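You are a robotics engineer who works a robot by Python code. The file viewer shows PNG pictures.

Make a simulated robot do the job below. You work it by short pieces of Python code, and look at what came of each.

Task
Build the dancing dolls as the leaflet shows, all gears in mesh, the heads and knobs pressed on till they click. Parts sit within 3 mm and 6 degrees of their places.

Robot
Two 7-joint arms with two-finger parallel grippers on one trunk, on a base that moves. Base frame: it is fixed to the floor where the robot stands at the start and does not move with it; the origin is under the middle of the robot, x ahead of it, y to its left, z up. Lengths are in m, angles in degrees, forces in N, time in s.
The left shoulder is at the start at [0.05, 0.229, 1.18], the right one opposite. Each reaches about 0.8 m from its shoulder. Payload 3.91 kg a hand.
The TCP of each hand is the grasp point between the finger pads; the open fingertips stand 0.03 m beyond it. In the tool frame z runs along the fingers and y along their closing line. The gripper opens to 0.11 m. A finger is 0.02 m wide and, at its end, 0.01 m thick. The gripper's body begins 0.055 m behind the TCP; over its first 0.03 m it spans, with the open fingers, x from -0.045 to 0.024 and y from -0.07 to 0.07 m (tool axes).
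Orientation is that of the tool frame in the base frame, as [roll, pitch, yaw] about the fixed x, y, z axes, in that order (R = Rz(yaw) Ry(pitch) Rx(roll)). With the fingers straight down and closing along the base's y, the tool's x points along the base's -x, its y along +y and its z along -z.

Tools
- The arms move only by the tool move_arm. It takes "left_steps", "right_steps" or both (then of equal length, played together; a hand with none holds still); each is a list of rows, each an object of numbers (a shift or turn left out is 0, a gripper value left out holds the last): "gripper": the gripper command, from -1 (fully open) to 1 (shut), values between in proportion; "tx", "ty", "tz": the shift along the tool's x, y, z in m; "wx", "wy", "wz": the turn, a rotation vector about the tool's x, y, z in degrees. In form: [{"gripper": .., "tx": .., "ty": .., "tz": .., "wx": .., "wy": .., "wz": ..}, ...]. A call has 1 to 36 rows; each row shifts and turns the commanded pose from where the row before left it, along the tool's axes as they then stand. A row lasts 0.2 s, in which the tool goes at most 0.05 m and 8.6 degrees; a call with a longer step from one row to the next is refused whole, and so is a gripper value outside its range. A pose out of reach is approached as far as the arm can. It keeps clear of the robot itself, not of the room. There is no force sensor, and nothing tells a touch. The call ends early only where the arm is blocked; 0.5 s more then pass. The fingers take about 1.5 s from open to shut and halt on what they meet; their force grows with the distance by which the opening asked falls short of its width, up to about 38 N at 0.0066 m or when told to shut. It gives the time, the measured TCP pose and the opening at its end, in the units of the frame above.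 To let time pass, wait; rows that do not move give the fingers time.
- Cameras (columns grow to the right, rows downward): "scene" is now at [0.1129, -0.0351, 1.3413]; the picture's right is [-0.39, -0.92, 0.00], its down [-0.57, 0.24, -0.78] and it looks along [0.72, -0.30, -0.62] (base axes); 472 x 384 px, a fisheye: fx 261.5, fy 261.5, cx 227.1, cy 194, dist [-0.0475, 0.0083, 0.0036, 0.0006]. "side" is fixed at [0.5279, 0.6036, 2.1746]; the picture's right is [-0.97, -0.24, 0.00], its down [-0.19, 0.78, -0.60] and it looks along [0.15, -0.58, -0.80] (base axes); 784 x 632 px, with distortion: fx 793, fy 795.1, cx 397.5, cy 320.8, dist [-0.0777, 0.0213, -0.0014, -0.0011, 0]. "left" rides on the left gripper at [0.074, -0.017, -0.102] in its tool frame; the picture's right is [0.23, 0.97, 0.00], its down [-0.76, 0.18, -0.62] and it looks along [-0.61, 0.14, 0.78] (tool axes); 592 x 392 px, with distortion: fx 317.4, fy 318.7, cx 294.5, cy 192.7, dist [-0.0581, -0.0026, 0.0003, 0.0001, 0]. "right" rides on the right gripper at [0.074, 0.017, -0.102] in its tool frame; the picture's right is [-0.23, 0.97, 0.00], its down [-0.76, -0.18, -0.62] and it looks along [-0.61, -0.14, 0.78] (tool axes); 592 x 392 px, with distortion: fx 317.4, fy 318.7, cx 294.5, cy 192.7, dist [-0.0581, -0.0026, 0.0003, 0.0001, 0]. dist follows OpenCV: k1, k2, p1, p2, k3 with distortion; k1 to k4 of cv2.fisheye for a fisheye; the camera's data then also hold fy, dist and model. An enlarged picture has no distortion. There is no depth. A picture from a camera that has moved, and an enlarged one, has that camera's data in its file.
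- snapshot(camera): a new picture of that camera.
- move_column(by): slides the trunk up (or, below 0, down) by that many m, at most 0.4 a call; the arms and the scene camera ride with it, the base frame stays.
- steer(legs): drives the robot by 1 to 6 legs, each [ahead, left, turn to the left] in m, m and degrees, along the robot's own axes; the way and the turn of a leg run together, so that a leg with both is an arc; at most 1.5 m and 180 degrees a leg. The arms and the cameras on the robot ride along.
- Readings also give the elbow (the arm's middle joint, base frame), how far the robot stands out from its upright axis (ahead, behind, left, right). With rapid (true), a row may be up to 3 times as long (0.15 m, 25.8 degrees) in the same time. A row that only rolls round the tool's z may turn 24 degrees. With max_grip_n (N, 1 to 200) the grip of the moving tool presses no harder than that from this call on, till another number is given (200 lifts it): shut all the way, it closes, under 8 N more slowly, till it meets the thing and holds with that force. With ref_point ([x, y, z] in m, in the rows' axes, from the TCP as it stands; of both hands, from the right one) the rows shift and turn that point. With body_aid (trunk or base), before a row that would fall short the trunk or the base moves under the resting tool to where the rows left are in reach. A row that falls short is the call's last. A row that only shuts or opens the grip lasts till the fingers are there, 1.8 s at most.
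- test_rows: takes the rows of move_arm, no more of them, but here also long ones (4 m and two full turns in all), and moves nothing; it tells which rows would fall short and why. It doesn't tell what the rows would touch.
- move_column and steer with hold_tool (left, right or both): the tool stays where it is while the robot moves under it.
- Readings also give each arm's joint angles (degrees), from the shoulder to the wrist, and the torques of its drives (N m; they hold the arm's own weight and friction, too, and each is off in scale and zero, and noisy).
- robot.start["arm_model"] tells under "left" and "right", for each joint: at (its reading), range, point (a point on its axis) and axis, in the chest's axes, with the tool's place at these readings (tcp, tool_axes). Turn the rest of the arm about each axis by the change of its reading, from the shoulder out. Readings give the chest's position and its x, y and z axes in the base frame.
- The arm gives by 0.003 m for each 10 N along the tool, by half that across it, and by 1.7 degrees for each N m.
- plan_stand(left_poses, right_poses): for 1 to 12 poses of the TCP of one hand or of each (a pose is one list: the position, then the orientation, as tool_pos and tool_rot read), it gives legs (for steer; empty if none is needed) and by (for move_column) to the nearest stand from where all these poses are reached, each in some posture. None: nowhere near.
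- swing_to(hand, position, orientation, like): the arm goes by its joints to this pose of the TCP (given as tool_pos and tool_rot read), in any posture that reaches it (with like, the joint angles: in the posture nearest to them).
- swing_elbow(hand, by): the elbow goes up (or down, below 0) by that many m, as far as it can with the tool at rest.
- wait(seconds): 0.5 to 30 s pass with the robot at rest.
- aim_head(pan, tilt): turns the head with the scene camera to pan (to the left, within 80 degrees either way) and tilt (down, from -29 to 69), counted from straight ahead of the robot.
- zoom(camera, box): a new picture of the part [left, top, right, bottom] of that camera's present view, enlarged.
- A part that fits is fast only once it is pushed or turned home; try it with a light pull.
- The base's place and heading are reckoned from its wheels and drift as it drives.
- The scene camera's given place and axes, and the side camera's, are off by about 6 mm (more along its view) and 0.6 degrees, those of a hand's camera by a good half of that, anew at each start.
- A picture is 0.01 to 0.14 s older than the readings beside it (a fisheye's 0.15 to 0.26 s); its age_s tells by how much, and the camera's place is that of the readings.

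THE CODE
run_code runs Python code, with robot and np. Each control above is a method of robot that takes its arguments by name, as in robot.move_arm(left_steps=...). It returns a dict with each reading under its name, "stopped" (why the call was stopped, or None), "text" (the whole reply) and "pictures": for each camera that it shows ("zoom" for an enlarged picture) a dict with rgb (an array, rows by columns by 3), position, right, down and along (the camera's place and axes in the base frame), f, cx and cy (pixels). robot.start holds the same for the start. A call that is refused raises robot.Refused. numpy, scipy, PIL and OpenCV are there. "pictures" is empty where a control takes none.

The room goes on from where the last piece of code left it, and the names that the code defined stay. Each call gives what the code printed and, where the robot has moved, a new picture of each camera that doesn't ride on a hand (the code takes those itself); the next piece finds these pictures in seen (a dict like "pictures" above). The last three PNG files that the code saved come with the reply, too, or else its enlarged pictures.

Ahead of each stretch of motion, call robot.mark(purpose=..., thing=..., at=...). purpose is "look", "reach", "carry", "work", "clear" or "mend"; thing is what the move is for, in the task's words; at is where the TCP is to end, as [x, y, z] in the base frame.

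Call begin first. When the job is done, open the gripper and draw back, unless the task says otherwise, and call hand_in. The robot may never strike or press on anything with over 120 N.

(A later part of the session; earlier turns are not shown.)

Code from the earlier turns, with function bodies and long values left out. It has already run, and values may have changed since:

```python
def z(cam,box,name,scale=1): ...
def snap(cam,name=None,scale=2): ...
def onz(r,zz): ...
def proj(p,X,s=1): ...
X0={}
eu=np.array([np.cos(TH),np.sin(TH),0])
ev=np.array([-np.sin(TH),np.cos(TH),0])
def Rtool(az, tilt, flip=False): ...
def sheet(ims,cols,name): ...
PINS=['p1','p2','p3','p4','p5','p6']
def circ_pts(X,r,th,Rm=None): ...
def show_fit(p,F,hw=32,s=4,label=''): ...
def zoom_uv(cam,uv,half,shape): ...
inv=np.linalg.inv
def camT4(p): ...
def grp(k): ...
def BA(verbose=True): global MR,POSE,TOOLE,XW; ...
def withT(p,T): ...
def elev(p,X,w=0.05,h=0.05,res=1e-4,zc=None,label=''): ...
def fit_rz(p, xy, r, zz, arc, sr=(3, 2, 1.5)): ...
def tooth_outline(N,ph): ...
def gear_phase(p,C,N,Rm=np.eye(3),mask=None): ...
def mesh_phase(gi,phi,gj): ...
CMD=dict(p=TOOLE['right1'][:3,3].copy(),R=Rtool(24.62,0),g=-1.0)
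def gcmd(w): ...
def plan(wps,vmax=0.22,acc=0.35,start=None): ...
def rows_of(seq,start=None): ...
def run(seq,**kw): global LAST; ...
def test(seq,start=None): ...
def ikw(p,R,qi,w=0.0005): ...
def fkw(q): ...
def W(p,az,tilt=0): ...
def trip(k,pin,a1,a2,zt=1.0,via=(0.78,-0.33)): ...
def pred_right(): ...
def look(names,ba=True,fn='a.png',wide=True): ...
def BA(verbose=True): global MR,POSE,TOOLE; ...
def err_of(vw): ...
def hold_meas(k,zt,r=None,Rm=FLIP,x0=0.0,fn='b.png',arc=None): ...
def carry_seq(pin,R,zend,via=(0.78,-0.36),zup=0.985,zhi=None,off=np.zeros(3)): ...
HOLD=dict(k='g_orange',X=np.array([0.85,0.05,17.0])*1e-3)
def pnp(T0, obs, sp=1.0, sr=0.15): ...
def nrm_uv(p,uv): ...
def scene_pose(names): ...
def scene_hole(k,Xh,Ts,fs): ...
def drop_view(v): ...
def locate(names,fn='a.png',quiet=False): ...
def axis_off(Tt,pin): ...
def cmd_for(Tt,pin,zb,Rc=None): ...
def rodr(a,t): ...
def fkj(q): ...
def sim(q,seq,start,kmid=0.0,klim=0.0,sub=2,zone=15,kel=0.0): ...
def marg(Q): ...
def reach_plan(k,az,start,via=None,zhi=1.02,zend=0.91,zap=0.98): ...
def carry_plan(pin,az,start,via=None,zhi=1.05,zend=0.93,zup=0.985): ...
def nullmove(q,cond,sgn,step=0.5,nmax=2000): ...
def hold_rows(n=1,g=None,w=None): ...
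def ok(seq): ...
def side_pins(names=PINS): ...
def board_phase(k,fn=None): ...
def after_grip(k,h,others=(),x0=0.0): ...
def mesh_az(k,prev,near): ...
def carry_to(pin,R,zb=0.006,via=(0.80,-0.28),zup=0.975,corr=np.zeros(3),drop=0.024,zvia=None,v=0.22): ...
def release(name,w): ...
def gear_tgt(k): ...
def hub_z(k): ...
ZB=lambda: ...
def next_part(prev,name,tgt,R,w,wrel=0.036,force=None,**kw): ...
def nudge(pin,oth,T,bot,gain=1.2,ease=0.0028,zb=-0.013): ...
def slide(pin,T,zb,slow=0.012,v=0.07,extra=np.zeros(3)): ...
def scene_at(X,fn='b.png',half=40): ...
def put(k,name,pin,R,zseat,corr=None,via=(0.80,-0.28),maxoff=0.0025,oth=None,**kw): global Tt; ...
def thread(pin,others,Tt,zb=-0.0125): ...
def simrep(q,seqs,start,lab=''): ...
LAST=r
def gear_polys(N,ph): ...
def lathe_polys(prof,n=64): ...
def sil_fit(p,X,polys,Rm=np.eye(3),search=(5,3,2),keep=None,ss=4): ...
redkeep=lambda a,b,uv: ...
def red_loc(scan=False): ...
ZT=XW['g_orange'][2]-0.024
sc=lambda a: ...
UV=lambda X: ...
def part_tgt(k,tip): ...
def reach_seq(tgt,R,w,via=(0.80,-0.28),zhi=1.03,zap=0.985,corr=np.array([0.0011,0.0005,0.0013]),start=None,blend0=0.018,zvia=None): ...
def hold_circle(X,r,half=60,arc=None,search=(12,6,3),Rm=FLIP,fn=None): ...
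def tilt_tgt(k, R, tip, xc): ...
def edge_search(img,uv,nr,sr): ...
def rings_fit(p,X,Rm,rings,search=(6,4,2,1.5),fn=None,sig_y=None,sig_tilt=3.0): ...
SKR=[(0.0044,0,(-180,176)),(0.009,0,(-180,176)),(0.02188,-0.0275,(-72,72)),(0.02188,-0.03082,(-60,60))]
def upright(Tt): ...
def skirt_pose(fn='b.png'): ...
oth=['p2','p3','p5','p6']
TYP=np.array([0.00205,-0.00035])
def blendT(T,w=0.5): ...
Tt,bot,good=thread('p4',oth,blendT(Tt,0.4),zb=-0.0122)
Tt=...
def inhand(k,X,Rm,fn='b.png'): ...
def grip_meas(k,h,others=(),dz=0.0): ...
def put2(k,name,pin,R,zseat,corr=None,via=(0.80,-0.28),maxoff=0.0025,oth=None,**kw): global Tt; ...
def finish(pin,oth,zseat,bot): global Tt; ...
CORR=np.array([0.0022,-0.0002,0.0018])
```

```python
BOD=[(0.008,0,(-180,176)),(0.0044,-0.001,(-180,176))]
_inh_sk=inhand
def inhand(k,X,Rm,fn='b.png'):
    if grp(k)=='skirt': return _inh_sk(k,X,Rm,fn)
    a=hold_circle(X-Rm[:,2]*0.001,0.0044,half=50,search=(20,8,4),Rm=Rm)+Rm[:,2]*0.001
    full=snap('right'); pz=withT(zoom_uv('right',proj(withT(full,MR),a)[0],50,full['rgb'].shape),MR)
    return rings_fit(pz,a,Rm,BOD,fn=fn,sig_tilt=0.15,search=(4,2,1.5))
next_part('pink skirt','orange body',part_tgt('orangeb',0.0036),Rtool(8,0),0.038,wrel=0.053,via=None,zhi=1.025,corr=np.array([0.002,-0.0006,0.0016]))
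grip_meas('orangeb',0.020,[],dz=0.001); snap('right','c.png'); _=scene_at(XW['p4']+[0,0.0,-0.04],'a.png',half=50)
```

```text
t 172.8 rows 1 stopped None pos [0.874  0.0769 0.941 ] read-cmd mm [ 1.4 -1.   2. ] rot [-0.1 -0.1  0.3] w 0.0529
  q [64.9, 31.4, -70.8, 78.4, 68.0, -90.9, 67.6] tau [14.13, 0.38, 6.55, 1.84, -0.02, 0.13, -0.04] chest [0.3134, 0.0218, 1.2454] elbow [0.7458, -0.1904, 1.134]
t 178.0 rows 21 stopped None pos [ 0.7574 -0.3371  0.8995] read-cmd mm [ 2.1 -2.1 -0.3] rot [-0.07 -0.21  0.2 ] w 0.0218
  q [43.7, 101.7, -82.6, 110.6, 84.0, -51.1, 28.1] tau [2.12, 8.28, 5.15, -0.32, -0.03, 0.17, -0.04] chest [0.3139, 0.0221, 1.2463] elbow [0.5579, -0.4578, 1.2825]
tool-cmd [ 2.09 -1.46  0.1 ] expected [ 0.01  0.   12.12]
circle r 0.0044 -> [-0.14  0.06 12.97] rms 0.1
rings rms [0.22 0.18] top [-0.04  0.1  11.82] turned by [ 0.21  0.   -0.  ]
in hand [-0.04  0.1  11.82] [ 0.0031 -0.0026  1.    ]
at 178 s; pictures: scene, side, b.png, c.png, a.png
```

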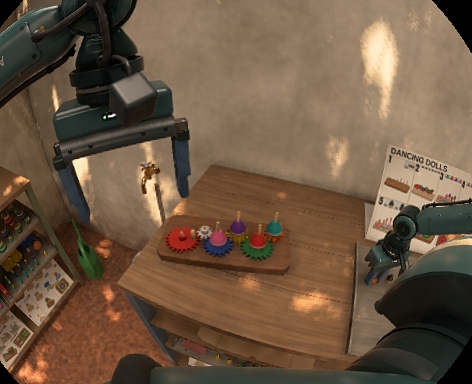

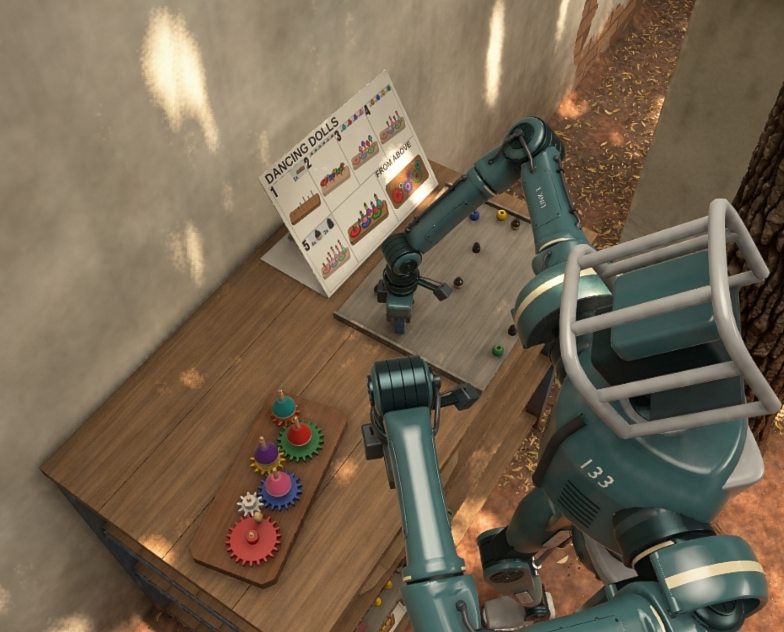

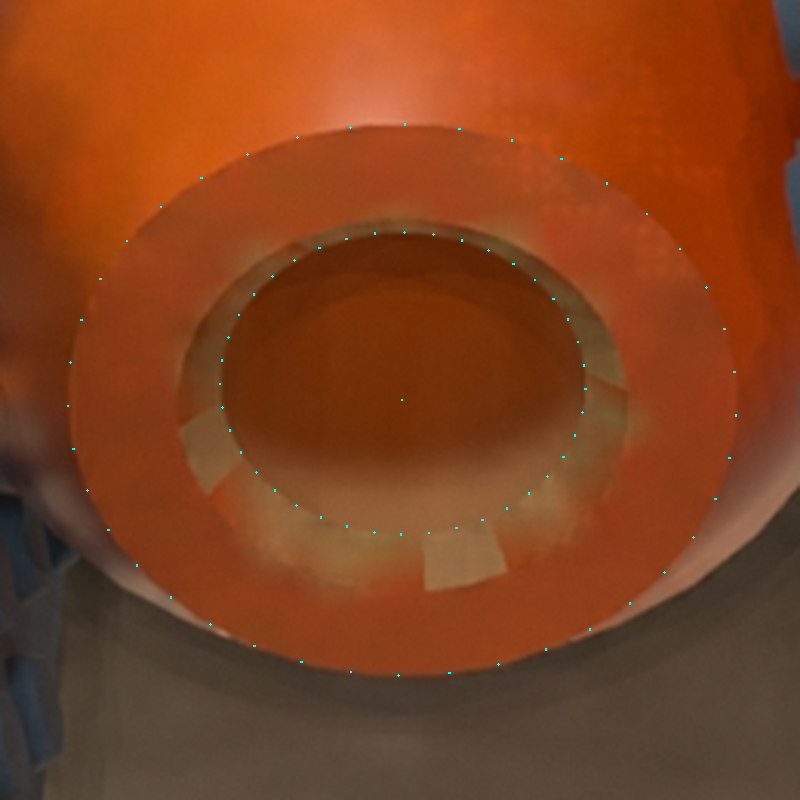

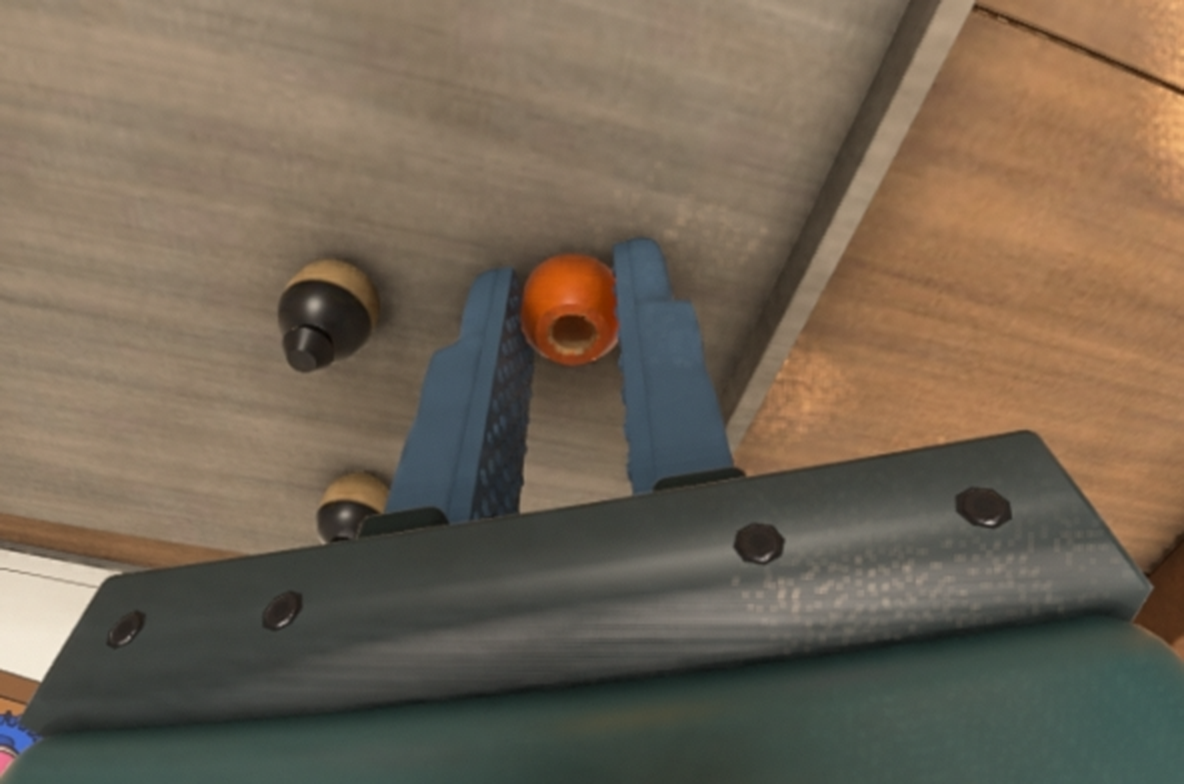

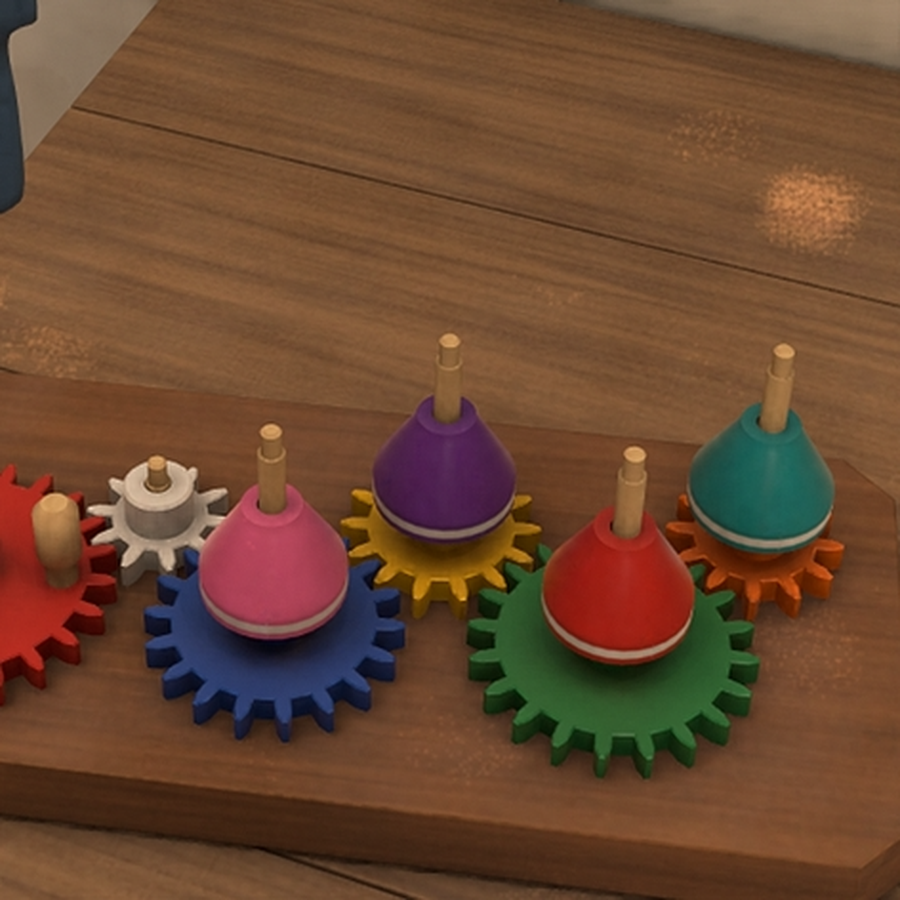

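```python
CORR=np.array([0.0018,-0.0006,0.0018]); TYP=np.array([0.0018,-0.0006])
put2('orangeb','orange body','p6',Rtool(14,0),-0.0293,via=None,zup=1.0,oth=['p2','p3','p4','p5'])
```

```text
t 181.5 rows 17 stopped None pos [ 0.9109 -0.0702  1.0119] read-cmd mm [-0.7 -0.4  1.2] rot [-0.02  0.1  -0.1 ] w 0.0218
  q [65.5, 52.5, -61.6, 86.9, 75.0, -97.6, 40.5] tau [12.22, 2.2, 6.62, 0.7, -0.03, 0.25, -0.07] chest [0.3126, 0.0222, 1.2442] elbow [0.7268, -0.3017, 1.1679]
locate ['p2', 'p4'] shift [-1.29 -0.85 -0.35  0.01 -0.02  0.05] res [-0.2 -0.  -0.1  0.6] 
  tool-cmd [ 0.81 -0.36  1.61] rot-cmd [ 0.03  0.16 -0.15]
circle r 0.0044 -> [-0.27  0.02 13.16] rms 0.08
rings rms [0.16 0.17] top [-0.14  0.07 11.96] turned by [ 0.08  0.   -0.  ]
moved in hand 0.18 turned 0.08
  top - pin [-0.87  0.32 25.66] bottom - pin [-0.97  0.24  5.66]
t 182.4 rows 3 stopped None pos [ 0.9146 -0.0718  1.0038] read-cmd mm [ 2.5 -1.9  1.8] rot [ 0.07  0.12 -0.1 ] w 0.0218
  q [64.8, 52.3, -61.8, 86.2, 74.5, -96.6, 39.9] tau [12.45, 2.01, 6.38, 0.99, -0.03, 0.15, -0.08] chest [0.3127, 0.0222, 1.2442] elbow [0.7208, -0.3025, 1.165]
locate ['p2', 'p4', 'p5'] shift [-0.18  0.16 -0.12  0.02  0.01  0.03] res [-0.3 -0.2 -0.   0.6  0.3 -0.3] 
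  tool-cmd [ 2.48 -0.96  1.81] rot-cmd [ 0.09  0.18 -0.13]
  top - pin [ 1.37 -0.41 17.2 ] bottom - pin [ 1.26 -0.47 -2.8 ]
  top - pin [ 1.1  -0.27 17.2 ] bottom - pin [ 0.99 -0.33 -2.8 ]
t 183.4 rows 3 stopped None pos [ 0.9137 -0.0699  0.9949] read-cmd mm [ 2.6 -0.3  2.3] rot [-0.02  0.1  -0.1 ] w 0.0218
  q [63.8, 52.1, -62.1, 86.1, 73.9, -95.6, 40.0] tau [11.67, 2.74, 6.56, 0.83, 0.07, 0.31, -0.11] chest [0.313, 0.0222, 1.2442] elbow [0.7235, -0.3, 1.161]
locate ['p4', 'p5'] shift [-0.04  0.31  0.23  0.01  0.01  0.01] res [-0.2 -0.2  0.3  0.1] 
  tool-cmd [ 2.44 -0.35  1.54] rot-cmd [-0.04  0.18 -0.14]
  top - pin [0.34 0.5  7.54] bottom - pin [  0.24   0.39 -12.46]
t 184.6 rows 5 stopped None pos [ 0.9127 -0.071   0.9785] read-cmd mm [ 1.8 -1.   2.7] rot [-0.02  0.1  -0.1 ] w 0.0218
  q [62.0, 52.0, -62.4, 85.9, 72.9, -93.4, 39.9] tau [10.81, 2.15, 5.68, 1.54, 0.49, -0.15, -0.05] chest [0.3129, 0.0222, 1.2442] elbow [0.7235, -0.3011, 1.1531]
  top - pin [-0.16  0.17 -8.49] bottom - pin [ -0.22   0.08 -28.49]
at 185 s; pictures: scene, side, a.png, c.png, b.png
```

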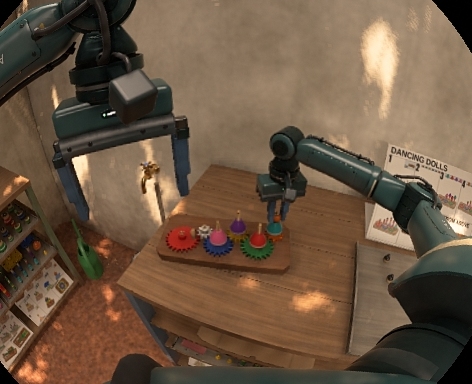

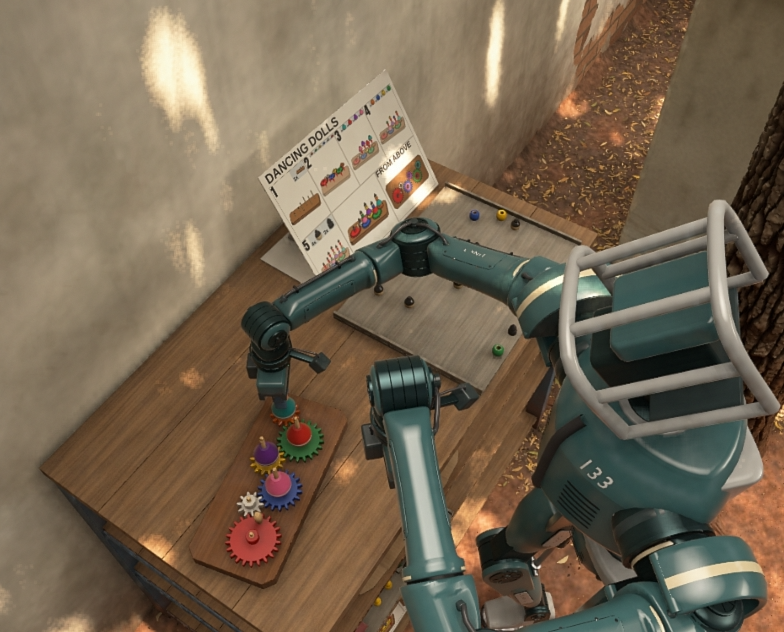

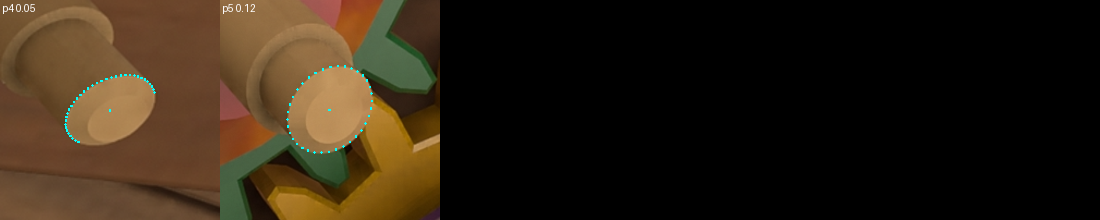

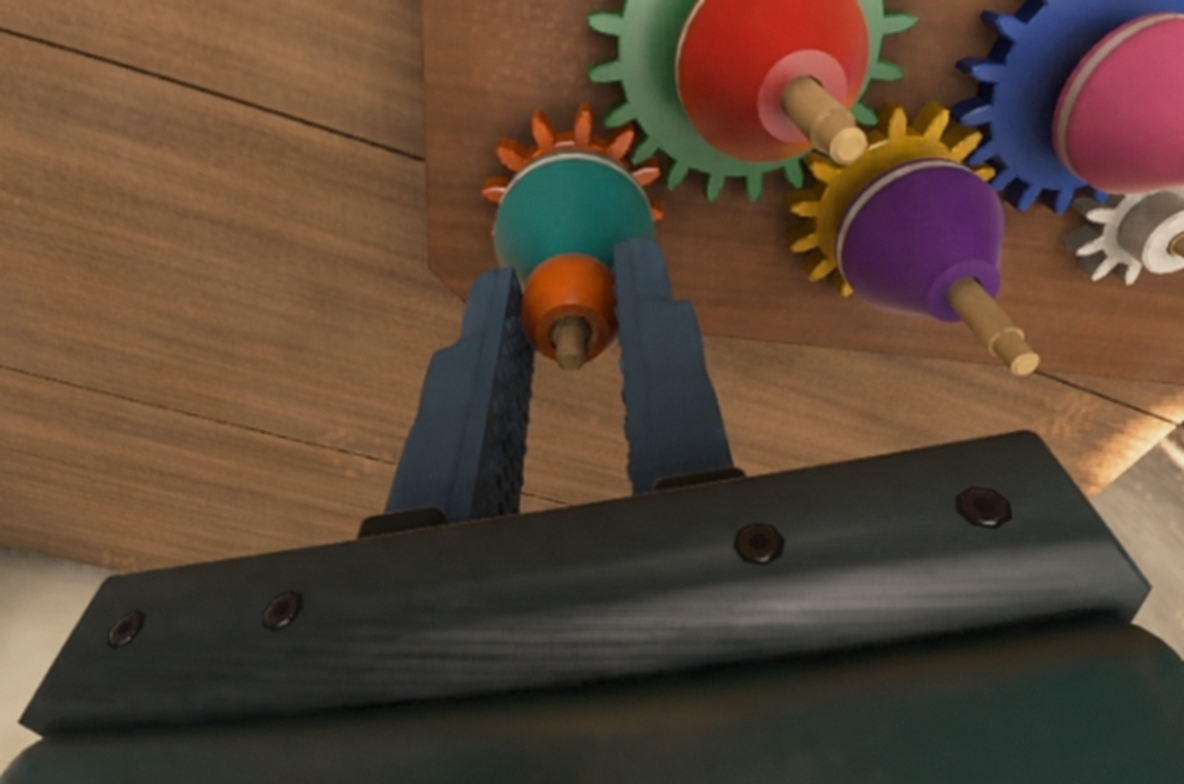

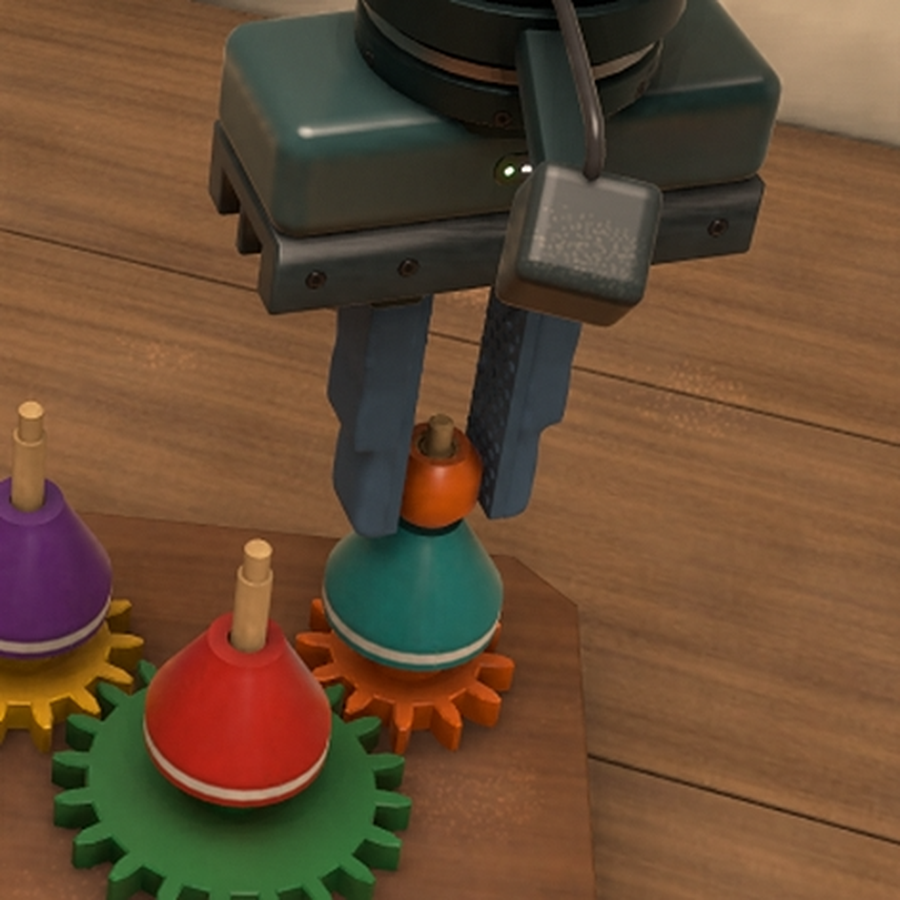

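```python
next_part('orange body','blue body',part_tgt('blueb',0.0038),Rtool(-22,0),0.038,wrel=0.034,via=(0.78,-0.36),zhi=1.028,zvia=1.0,zap=0.965,corr=np.array([0.001,-0.0015,0.0012]))
grip_meas('blueb',0.020,[],dz=0.001); snap('right','c.png'); _=scene_at(XW['p5']+[0,0.0,-0.03],'a.png',half=40)
```

```text
t 185.2 rows 1 stopped None pos [ 0.9118 -0.0706  0.9772] read-cmd mm [ 0.9 -0.6  1.4] rot [-0.02  0.1  -0.1 ] w 0.0339
  q [61.9, 52.1, -62.4, 86.1, 72.9, -93.4, 40.1] tau [12.26, 3.05, 6.66, 1.01, 0.04, 0.04, -0.09] chest [0.3127, 0.0223, 1.2442] elbow [0.7191, -0.3004, 1.1536]
t 191.4 rows 24 stopped None pos [ 0.6666 -0.6736  0.9005] read-cmd mm [ 1.1 -2.7  0.1] rot [-0.17 -0.15  0.3 ] w 0.0202
  q [78.0, 107.0, -131.9, 49.3, 133.8, -55.1, -27.1] tau [-3.05, 2.55, 2.99, -4.31, 0.08, 0.07, -0.04] chest [0.3132, 0.0221, 1.2456] elbow [0.5066, -0.4679, 1.2493]
tool-cmd [ 0.89 -2.27  0.28] expected [ 0.23  0.   12.89]
circle r 0.0044 -> [ 1.25 -0.07 13.39] rms 0.09
rings rms [0.14 0.15] top [ 1.44  0.   12.08] turned by [ 0.01  0.02 -0.  ]
in hand [ 1.44  0.   12.08] [0.0037 0.0012 1.    ]
at 191 s; pictures: scene, side, b.png, c.png, a.png
```

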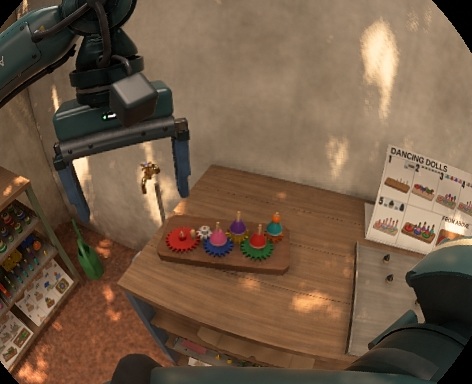

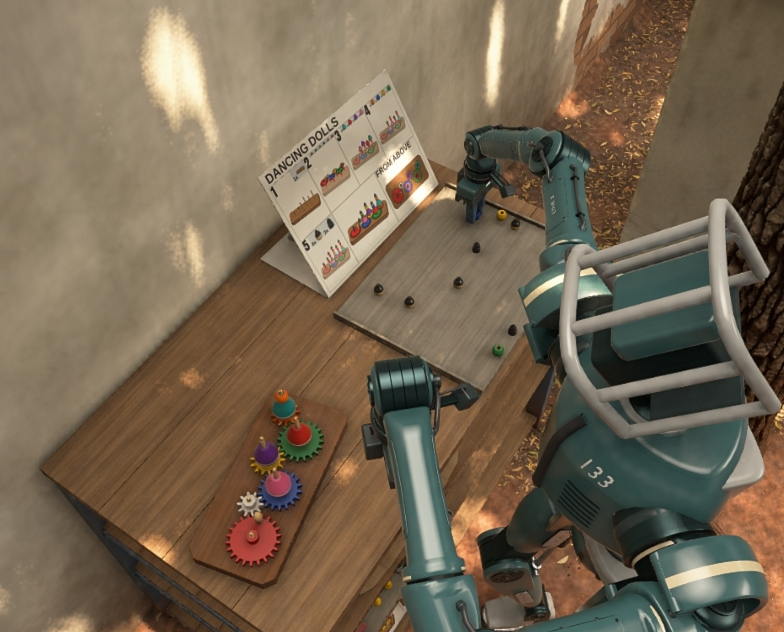

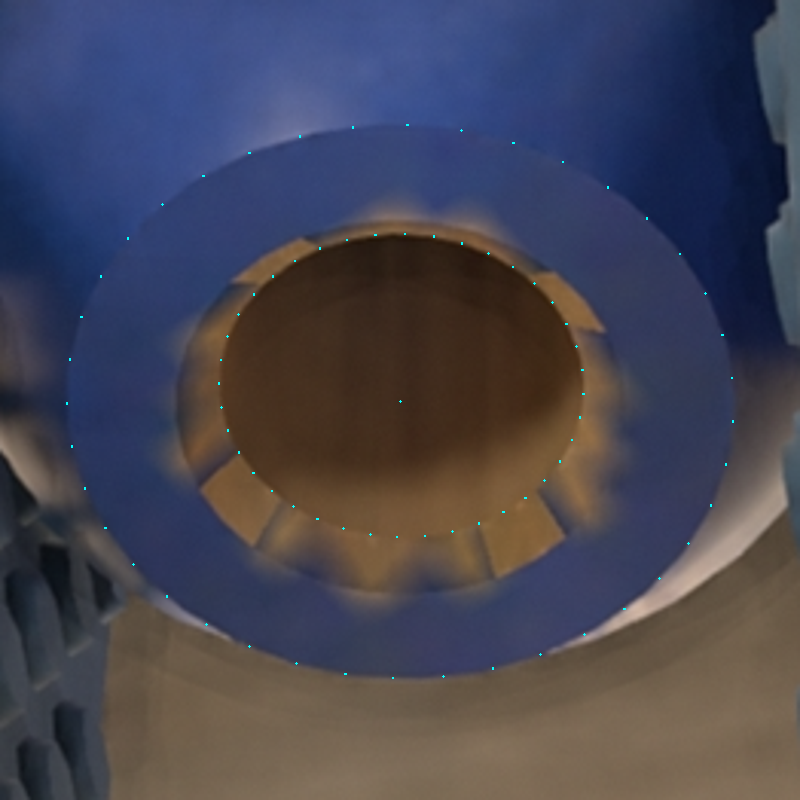

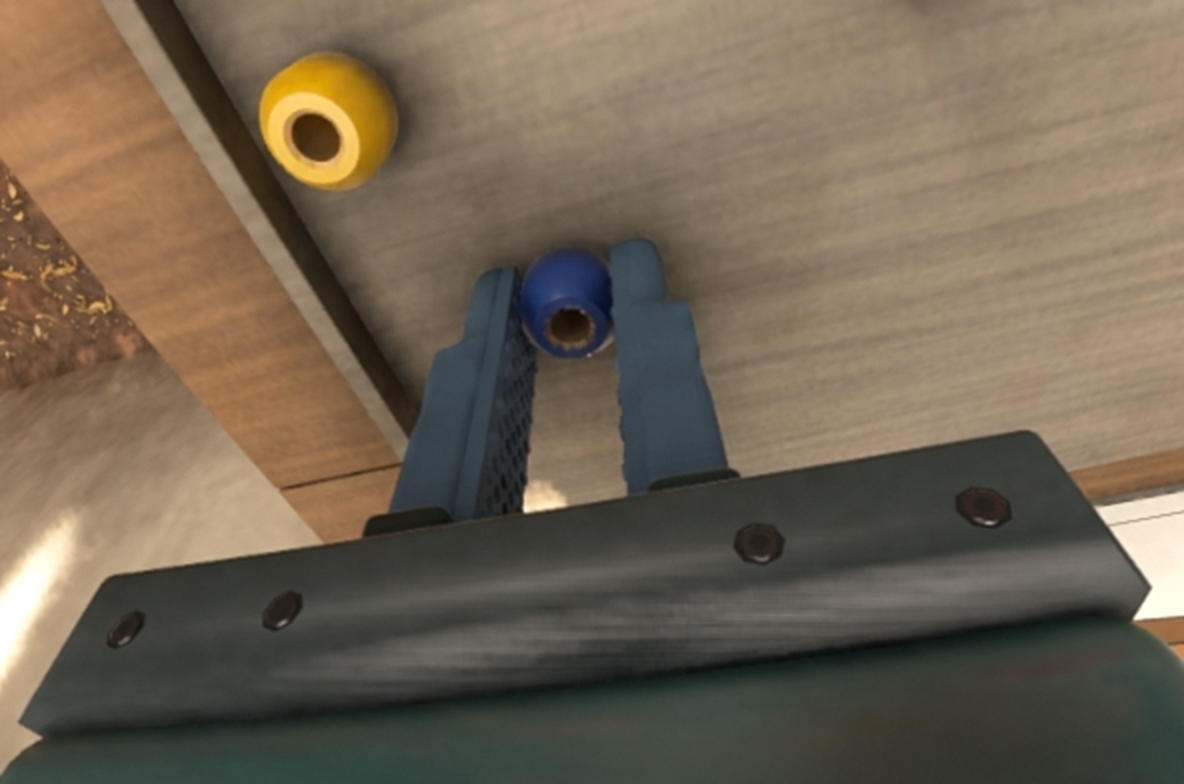

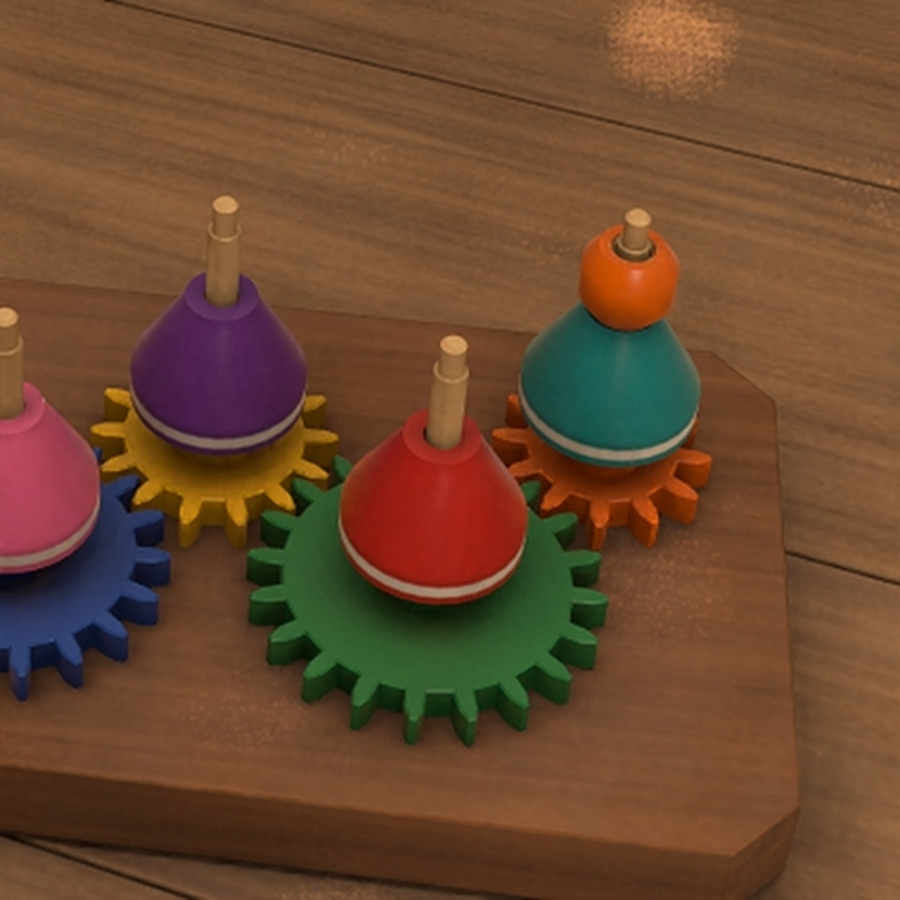

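```python
import inspect
print(put2('blueb','blue body','p5',Rtool(12,0),-0.0293,via=(0.78,-0.36),zup=0.97,oth=['p1','p2','p3','p4','p6']))
print(LAST['right_joint_angles'] if 'right_joint_angles' in LAST else [k for k in LAST])
```

```text
t 196.4 rows 24 stopped None pos [ 0.8707 -0.0245  1.0139] read-cmd mm [ 2.  -1.3  2.9] rot [ 0.04 -0.2   0.1 ] w 0.0202
  q [61.1, 47.9, -56.9, 95.3, 71.6, -101.8, 52.4] tau [11.56, 1.8, 6.41, 1.18, -0.11, 0.23, -0.04] chest [0.3133, 0.0211, 1.2444] elbow [0.7263, -0.282, 1.1492]
locate ['p1', 'p2', 'p3', 'p4', 'p6'] shift [-0.12 -0.07  0.2   0.04  0.01  0.04] res [-0.6  0.1  0.2 -0.3  0.3  0.3  0.2  0.1 -0.2 -0.2] 
  tool-cmd [ 2.08 -1.32  2.57] rot-cmd [ 0.07 -0.17 -0.  ]
circle r 0.0044 -> [ 1.28 -0.06 13.4 ] rms 0.07
rings rms [0.13 0.12] top [ 1.42 -0.02 12.19] turned by [-0.01 -0.01  0.  ]
moved in hand 0.12 turned 0.02
  top - pin [ 0.41 -0.74 26.66] bottom - pin [ 0.4  -0.7   6.66]
  top - pin [ 0.3  -0.45 26.66] bottom - pin [ 0.29 -0.41  6.66]
t 197.9 rows 6 stopped None pos [ 0.8692 -0.0236  0.9983] read-cmd mm [ 0.8 -0.8  6.2] rot [ 0.12 -0.59 -0.1 ] w 0.0202
  q [59.3, 47.9, -57.4, 95.3, 70.0, -99.7, 52.4] tau [7.98, 1.67, 4.03, 0.77, 0.46, 0.19, -0.13] chest [0.3129, 0.021, 1.2446] elbow [0.7248, -0.2834, 1.1423]
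locate ['p2', 'p3', 'p4', 'p6'] shift [-0.19 -0.27  0.33 -0.01  0.02  0.02] res [-0.  -0.4 -0.2  0.5  0.1  0.2  0.1 -0.4] 
  tool-cmd [ 1.25 -0.93  5.53] rot-cmd [ 0.11 -0.56 -0.08]
  top - pin [-0.61  0.07 10.75] bottom - pin [-0.49  0.13 -9.25]
HALT at shoulder
False
['stopped', 'text', 'time', 'left_tool_pos', 'left_tool_rot', 'left_gripper_width', 'left_joint angles', 'left_joint torques', 'left_elbow', 'right_tool_pos', 'right_tool_rot', 'right_gripper_width', 'right_joint angles', 'right_joint torques', 'right_elbow', "right joints allow a turn about the tool's z of", 'trunk travel left (down, up)', 'robot x, y, heading', 'stands out', 'chest position', 'chest axes', 'head pan, tilt', 'pictures']
at 198 s; pictures: scene, side, b.png, a.png
```

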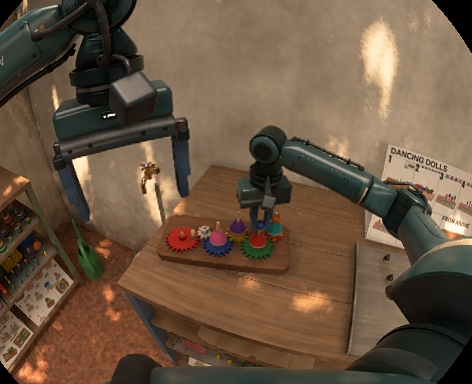

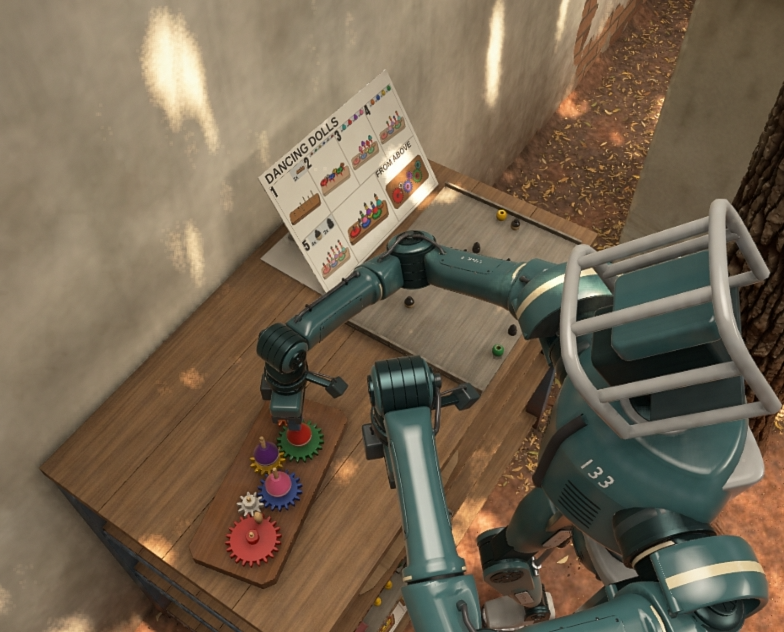

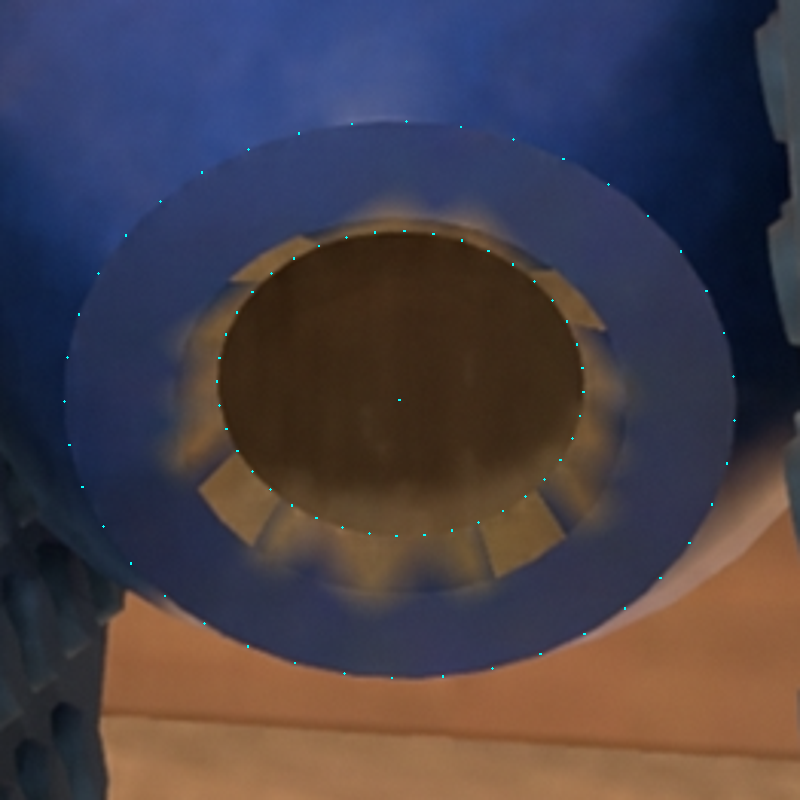

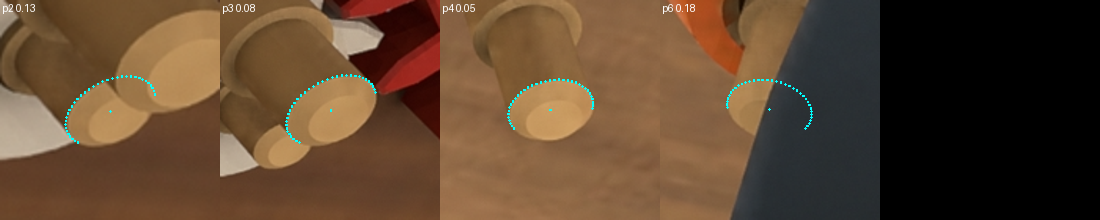

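```python
robot.mark(purpose='carry',thing='blue body',at=[float(a) for a in XW['p5']+[0,0,-0.0293]-CMD['R'].apply(HOLD['X']+HOLD['ax']*HOLD['h'])])
oth=['p2','p3','p4','p6']
Tt,bot,good=nudge('p5',oth,Tt,np.array([-0.00049,0.00013,-0.00925]),gain=1.0,zb=-0.0125); print(good)
if good:
    Tt,bot=slide('p5',Tt,-0.0293); snap('right','c.png'); scene_at(XW['p5']+[0,0,-0.005])
```

```text
t 199.0 rows 4 stopped None pos [ 0.8703 -0.024   0.9949] read-cmd mm [ 1.4 -1.   2.8] rot [ 0.04 -0.2  -0.1 ] w 0.0202
  q [59.1, 47.7, -57.6, 94.8, 70.1, -99.5, 52.0] tau [11.67, 2.02, 6.23, 1.3, 0.03, 0.15, -0.03] chest [0.3133, 0.0211, 1.2444] elbow [0.7249, -0.2815, 1.1403]
locate ['p2', 'p3', 'p4', 'p6'] shift [ 0.37  0.19  0.66 -0.01  0.03 -0.02] res [ 0.2 -0.4 -0.3  0.3  0.  -0.1  0.1 -0.2] 
  tool-cmd [ 1.24 -0.89  2.05] rot-cmd [ 0.04 -0.17 -0.02]
  top - pin [-0.22 -0.03  7.27] bottom - pin [ -0.23   0.   -12.73]
True
t 200.3 rows 5 stopped None pos [ 0.8709 -0.024   0.9774] read-cmd mm [ 1.7 -1.   1.9] rot [ 0.06 -0.29 -0.1 ] w 0.0202
  q [57.4, 47.6, -58.1, 94.0, 68.8, -97.4, 51.4] tau [9.8, 3.42, 5.27, 0.46, -0.28, -0.15, -0.11] chest [0.313, 0.0214, 1.2445] elbow [0.7191, -0.285, 1.1364]
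  top - pin [ 0.43 -0.19 -9.68] bottom - pin [  0.47  -0.14 -29.68]
at 200 s; pictures: scene, side, a.png, c.png, b.png
```

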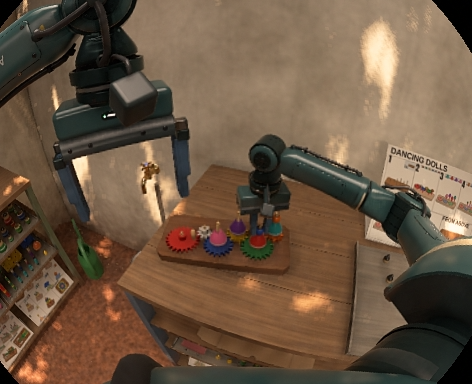

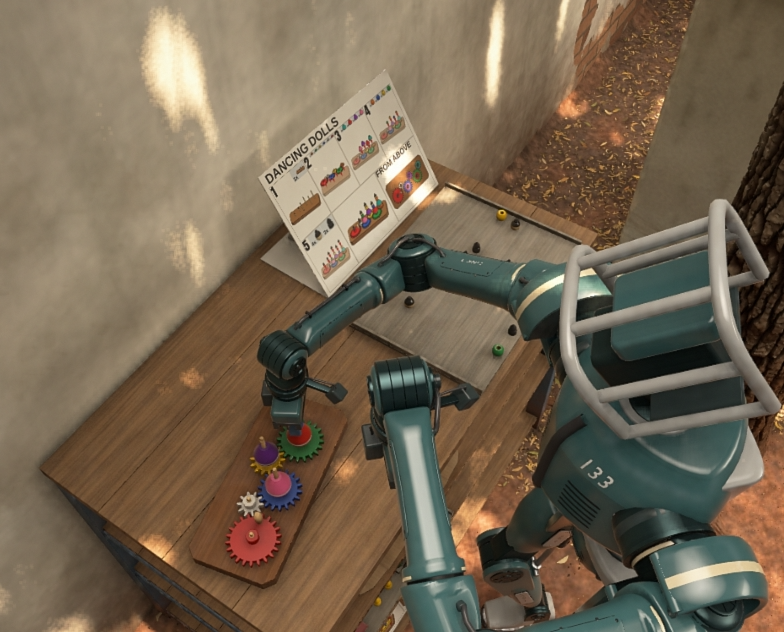

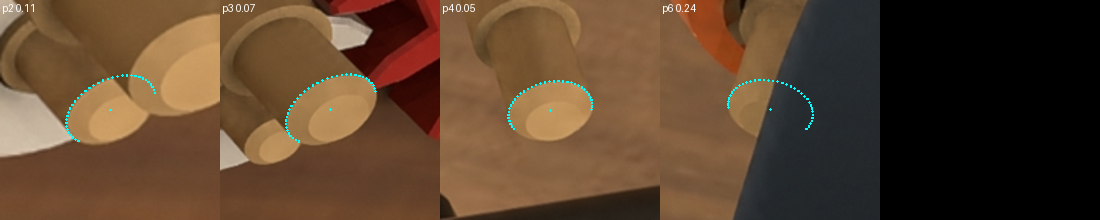

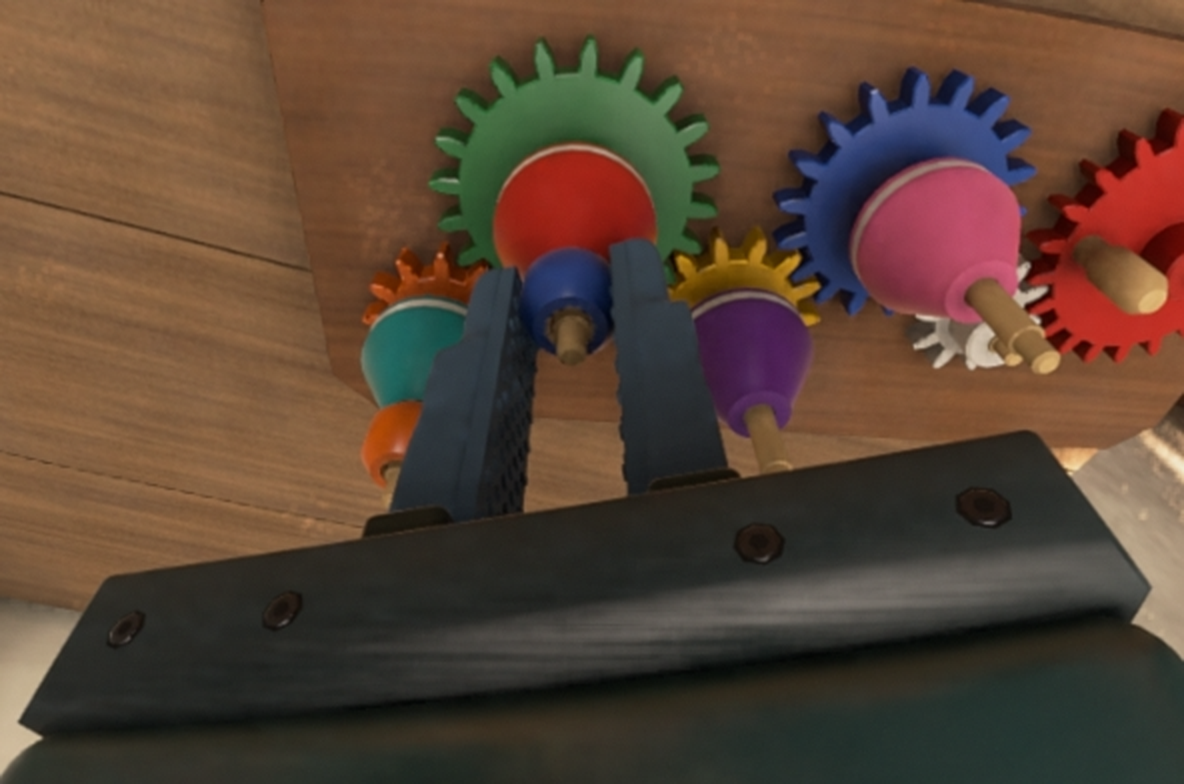

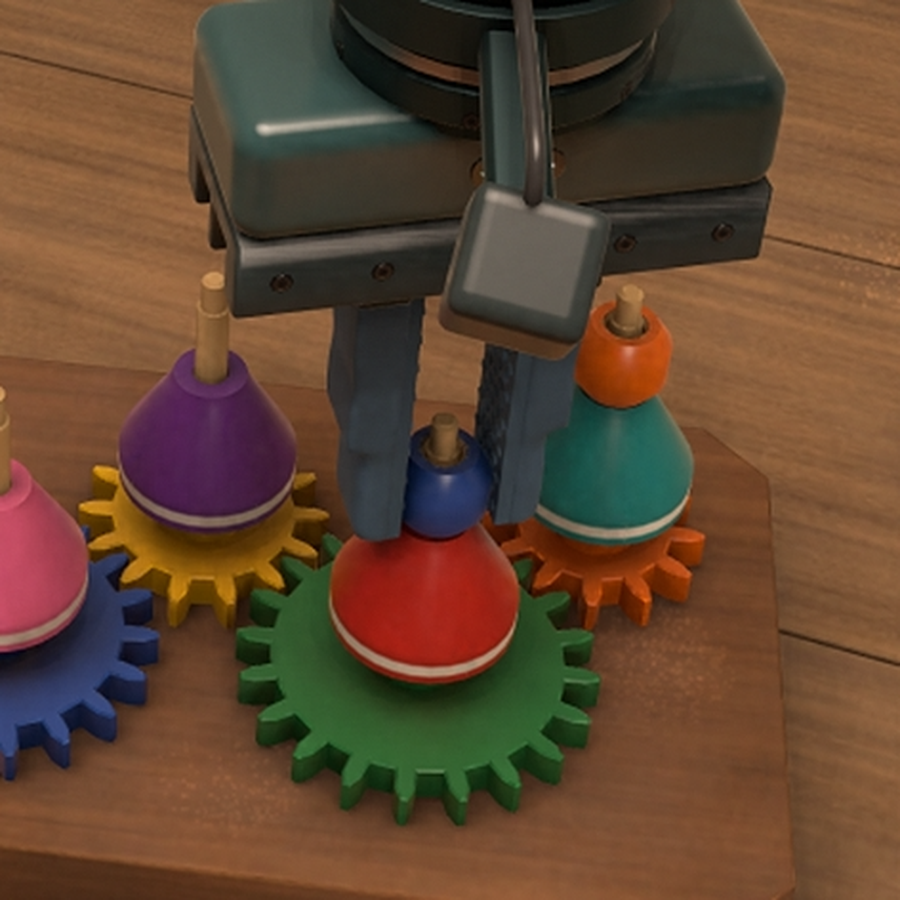

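```python
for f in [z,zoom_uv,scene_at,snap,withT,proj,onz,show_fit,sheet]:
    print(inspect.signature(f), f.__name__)
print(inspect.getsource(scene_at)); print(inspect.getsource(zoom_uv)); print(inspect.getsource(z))
print({k:np.round(v,4) for k,v in XW.items()}); print({k:np.round(v,4) for k,v in X0.items()}); print(eu,ev)
from PIL import Image, ImageDraw
def side_at(X,half=30):
    full=withT(snap('side'),POSE['side0']); uv=proj(full,X)[0]
    return withT(zoom_uv('side',uv,half,full['rgb'].shape),POSE['side0'])
def footprint(c,az,w,zz,th=0.010):
    R=Rtool(az,0).as_matrix(); out=[]
    for s in(1,-1):
        out.append(np.array([np.r_[c[:2],zz]+R@np.array([a*0.01,s*(w/2+b*th),0]) for a,b in[(1,0),(1,1),(-1,1),(-1,0),(1,0)]]))
    return out
def overlay(p,curves,fn,scale=1.5,col=(0,255,255)):
    im=Image.fromarray(p['rgb']).resize((int(p['rgb'].shape[1]*scale),int(p['rgb'].shape[0]*scale)),Image.BICUBIC); d=ImageDraw.Draw(im)
    for c in curves: d.line([tuple((u+0.5)*scale-0.5) for u in proj(p,c)],fill=col,width=1)
    im.save(fn)
yb=XW.get('yellowb',X0['yellowb']); p=side_at(np.r_[yb[:2],ZT]+[-0.01,0.0,0],28)
wall=lambda v,zz:np.array([np.r_[(u*eu+v*ev)[:2],zz] for u in np.linspace(0.68,0.9,10)])
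th=np.linspace(0,2*np.pi,40)
overlay(p,footprint(yb,-84,0.033,ZT)+[wall(-0.476,ZT),wall(-0.476,ZT+0.012),circ_pts(np.r_[yb[:2],ZT+0.02],0.008,th),circ_pts(np.r_[X0['h4'][:2],ZT+0.012],0.0104,th)],'a.png')
```

```text
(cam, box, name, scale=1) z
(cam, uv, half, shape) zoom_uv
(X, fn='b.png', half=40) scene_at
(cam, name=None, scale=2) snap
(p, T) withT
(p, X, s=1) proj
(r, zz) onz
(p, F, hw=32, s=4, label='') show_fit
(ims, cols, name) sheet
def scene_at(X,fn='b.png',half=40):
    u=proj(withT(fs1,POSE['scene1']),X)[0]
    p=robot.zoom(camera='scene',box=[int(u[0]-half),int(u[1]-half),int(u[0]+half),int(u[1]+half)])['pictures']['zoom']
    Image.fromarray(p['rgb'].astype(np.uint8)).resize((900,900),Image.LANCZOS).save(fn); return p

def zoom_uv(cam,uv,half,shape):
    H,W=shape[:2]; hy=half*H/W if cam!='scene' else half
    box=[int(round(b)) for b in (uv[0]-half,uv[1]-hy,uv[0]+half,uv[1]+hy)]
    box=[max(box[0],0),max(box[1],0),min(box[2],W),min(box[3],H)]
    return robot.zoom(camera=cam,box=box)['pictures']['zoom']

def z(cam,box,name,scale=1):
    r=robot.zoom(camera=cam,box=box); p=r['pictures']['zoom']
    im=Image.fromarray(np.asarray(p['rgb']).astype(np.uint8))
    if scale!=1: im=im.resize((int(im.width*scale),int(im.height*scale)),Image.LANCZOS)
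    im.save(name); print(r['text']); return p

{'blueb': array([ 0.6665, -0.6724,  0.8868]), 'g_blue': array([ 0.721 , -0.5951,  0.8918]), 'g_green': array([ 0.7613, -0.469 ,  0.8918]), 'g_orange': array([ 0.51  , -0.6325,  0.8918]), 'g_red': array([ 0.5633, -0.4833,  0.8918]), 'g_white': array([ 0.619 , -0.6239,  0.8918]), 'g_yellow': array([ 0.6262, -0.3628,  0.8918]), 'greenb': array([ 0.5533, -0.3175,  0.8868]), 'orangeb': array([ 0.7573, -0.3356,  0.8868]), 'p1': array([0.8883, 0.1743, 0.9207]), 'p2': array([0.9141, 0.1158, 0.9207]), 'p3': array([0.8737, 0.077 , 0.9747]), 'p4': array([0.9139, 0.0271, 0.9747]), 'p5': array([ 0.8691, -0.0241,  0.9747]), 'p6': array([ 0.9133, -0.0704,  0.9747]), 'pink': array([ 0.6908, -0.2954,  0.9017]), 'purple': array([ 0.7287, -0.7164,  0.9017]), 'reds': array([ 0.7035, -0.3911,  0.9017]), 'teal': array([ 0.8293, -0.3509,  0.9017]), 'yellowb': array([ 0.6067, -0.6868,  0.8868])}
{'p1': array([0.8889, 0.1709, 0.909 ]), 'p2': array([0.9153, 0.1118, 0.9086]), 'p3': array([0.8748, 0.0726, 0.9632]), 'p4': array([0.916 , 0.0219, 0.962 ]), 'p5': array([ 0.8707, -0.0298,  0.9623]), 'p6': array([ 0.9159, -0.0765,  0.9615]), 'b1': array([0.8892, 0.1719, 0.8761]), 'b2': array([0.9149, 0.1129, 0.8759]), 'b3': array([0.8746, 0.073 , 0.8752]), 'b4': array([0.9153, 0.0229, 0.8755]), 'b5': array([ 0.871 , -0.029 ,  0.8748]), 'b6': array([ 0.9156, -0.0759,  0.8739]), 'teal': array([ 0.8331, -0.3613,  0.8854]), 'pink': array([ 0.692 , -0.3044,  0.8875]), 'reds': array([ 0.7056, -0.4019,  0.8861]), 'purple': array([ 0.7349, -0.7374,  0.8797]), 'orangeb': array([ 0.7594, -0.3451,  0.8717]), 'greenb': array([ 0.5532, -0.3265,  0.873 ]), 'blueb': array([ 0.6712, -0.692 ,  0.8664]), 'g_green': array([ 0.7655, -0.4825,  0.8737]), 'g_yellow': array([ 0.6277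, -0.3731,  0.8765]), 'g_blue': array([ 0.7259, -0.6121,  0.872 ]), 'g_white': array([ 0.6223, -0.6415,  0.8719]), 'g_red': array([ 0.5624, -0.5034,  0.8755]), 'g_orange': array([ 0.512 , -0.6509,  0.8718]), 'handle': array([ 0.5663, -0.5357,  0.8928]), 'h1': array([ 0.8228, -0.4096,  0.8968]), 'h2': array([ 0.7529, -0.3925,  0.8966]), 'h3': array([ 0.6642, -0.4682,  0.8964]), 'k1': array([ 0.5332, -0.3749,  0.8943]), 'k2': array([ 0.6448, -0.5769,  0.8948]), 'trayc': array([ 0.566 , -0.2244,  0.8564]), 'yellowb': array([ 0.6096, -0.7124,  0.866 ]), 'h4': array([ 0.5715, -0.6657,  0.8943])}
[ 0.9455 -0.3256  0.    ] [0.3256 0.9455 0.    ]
at 200 s; pictures: a.png
```

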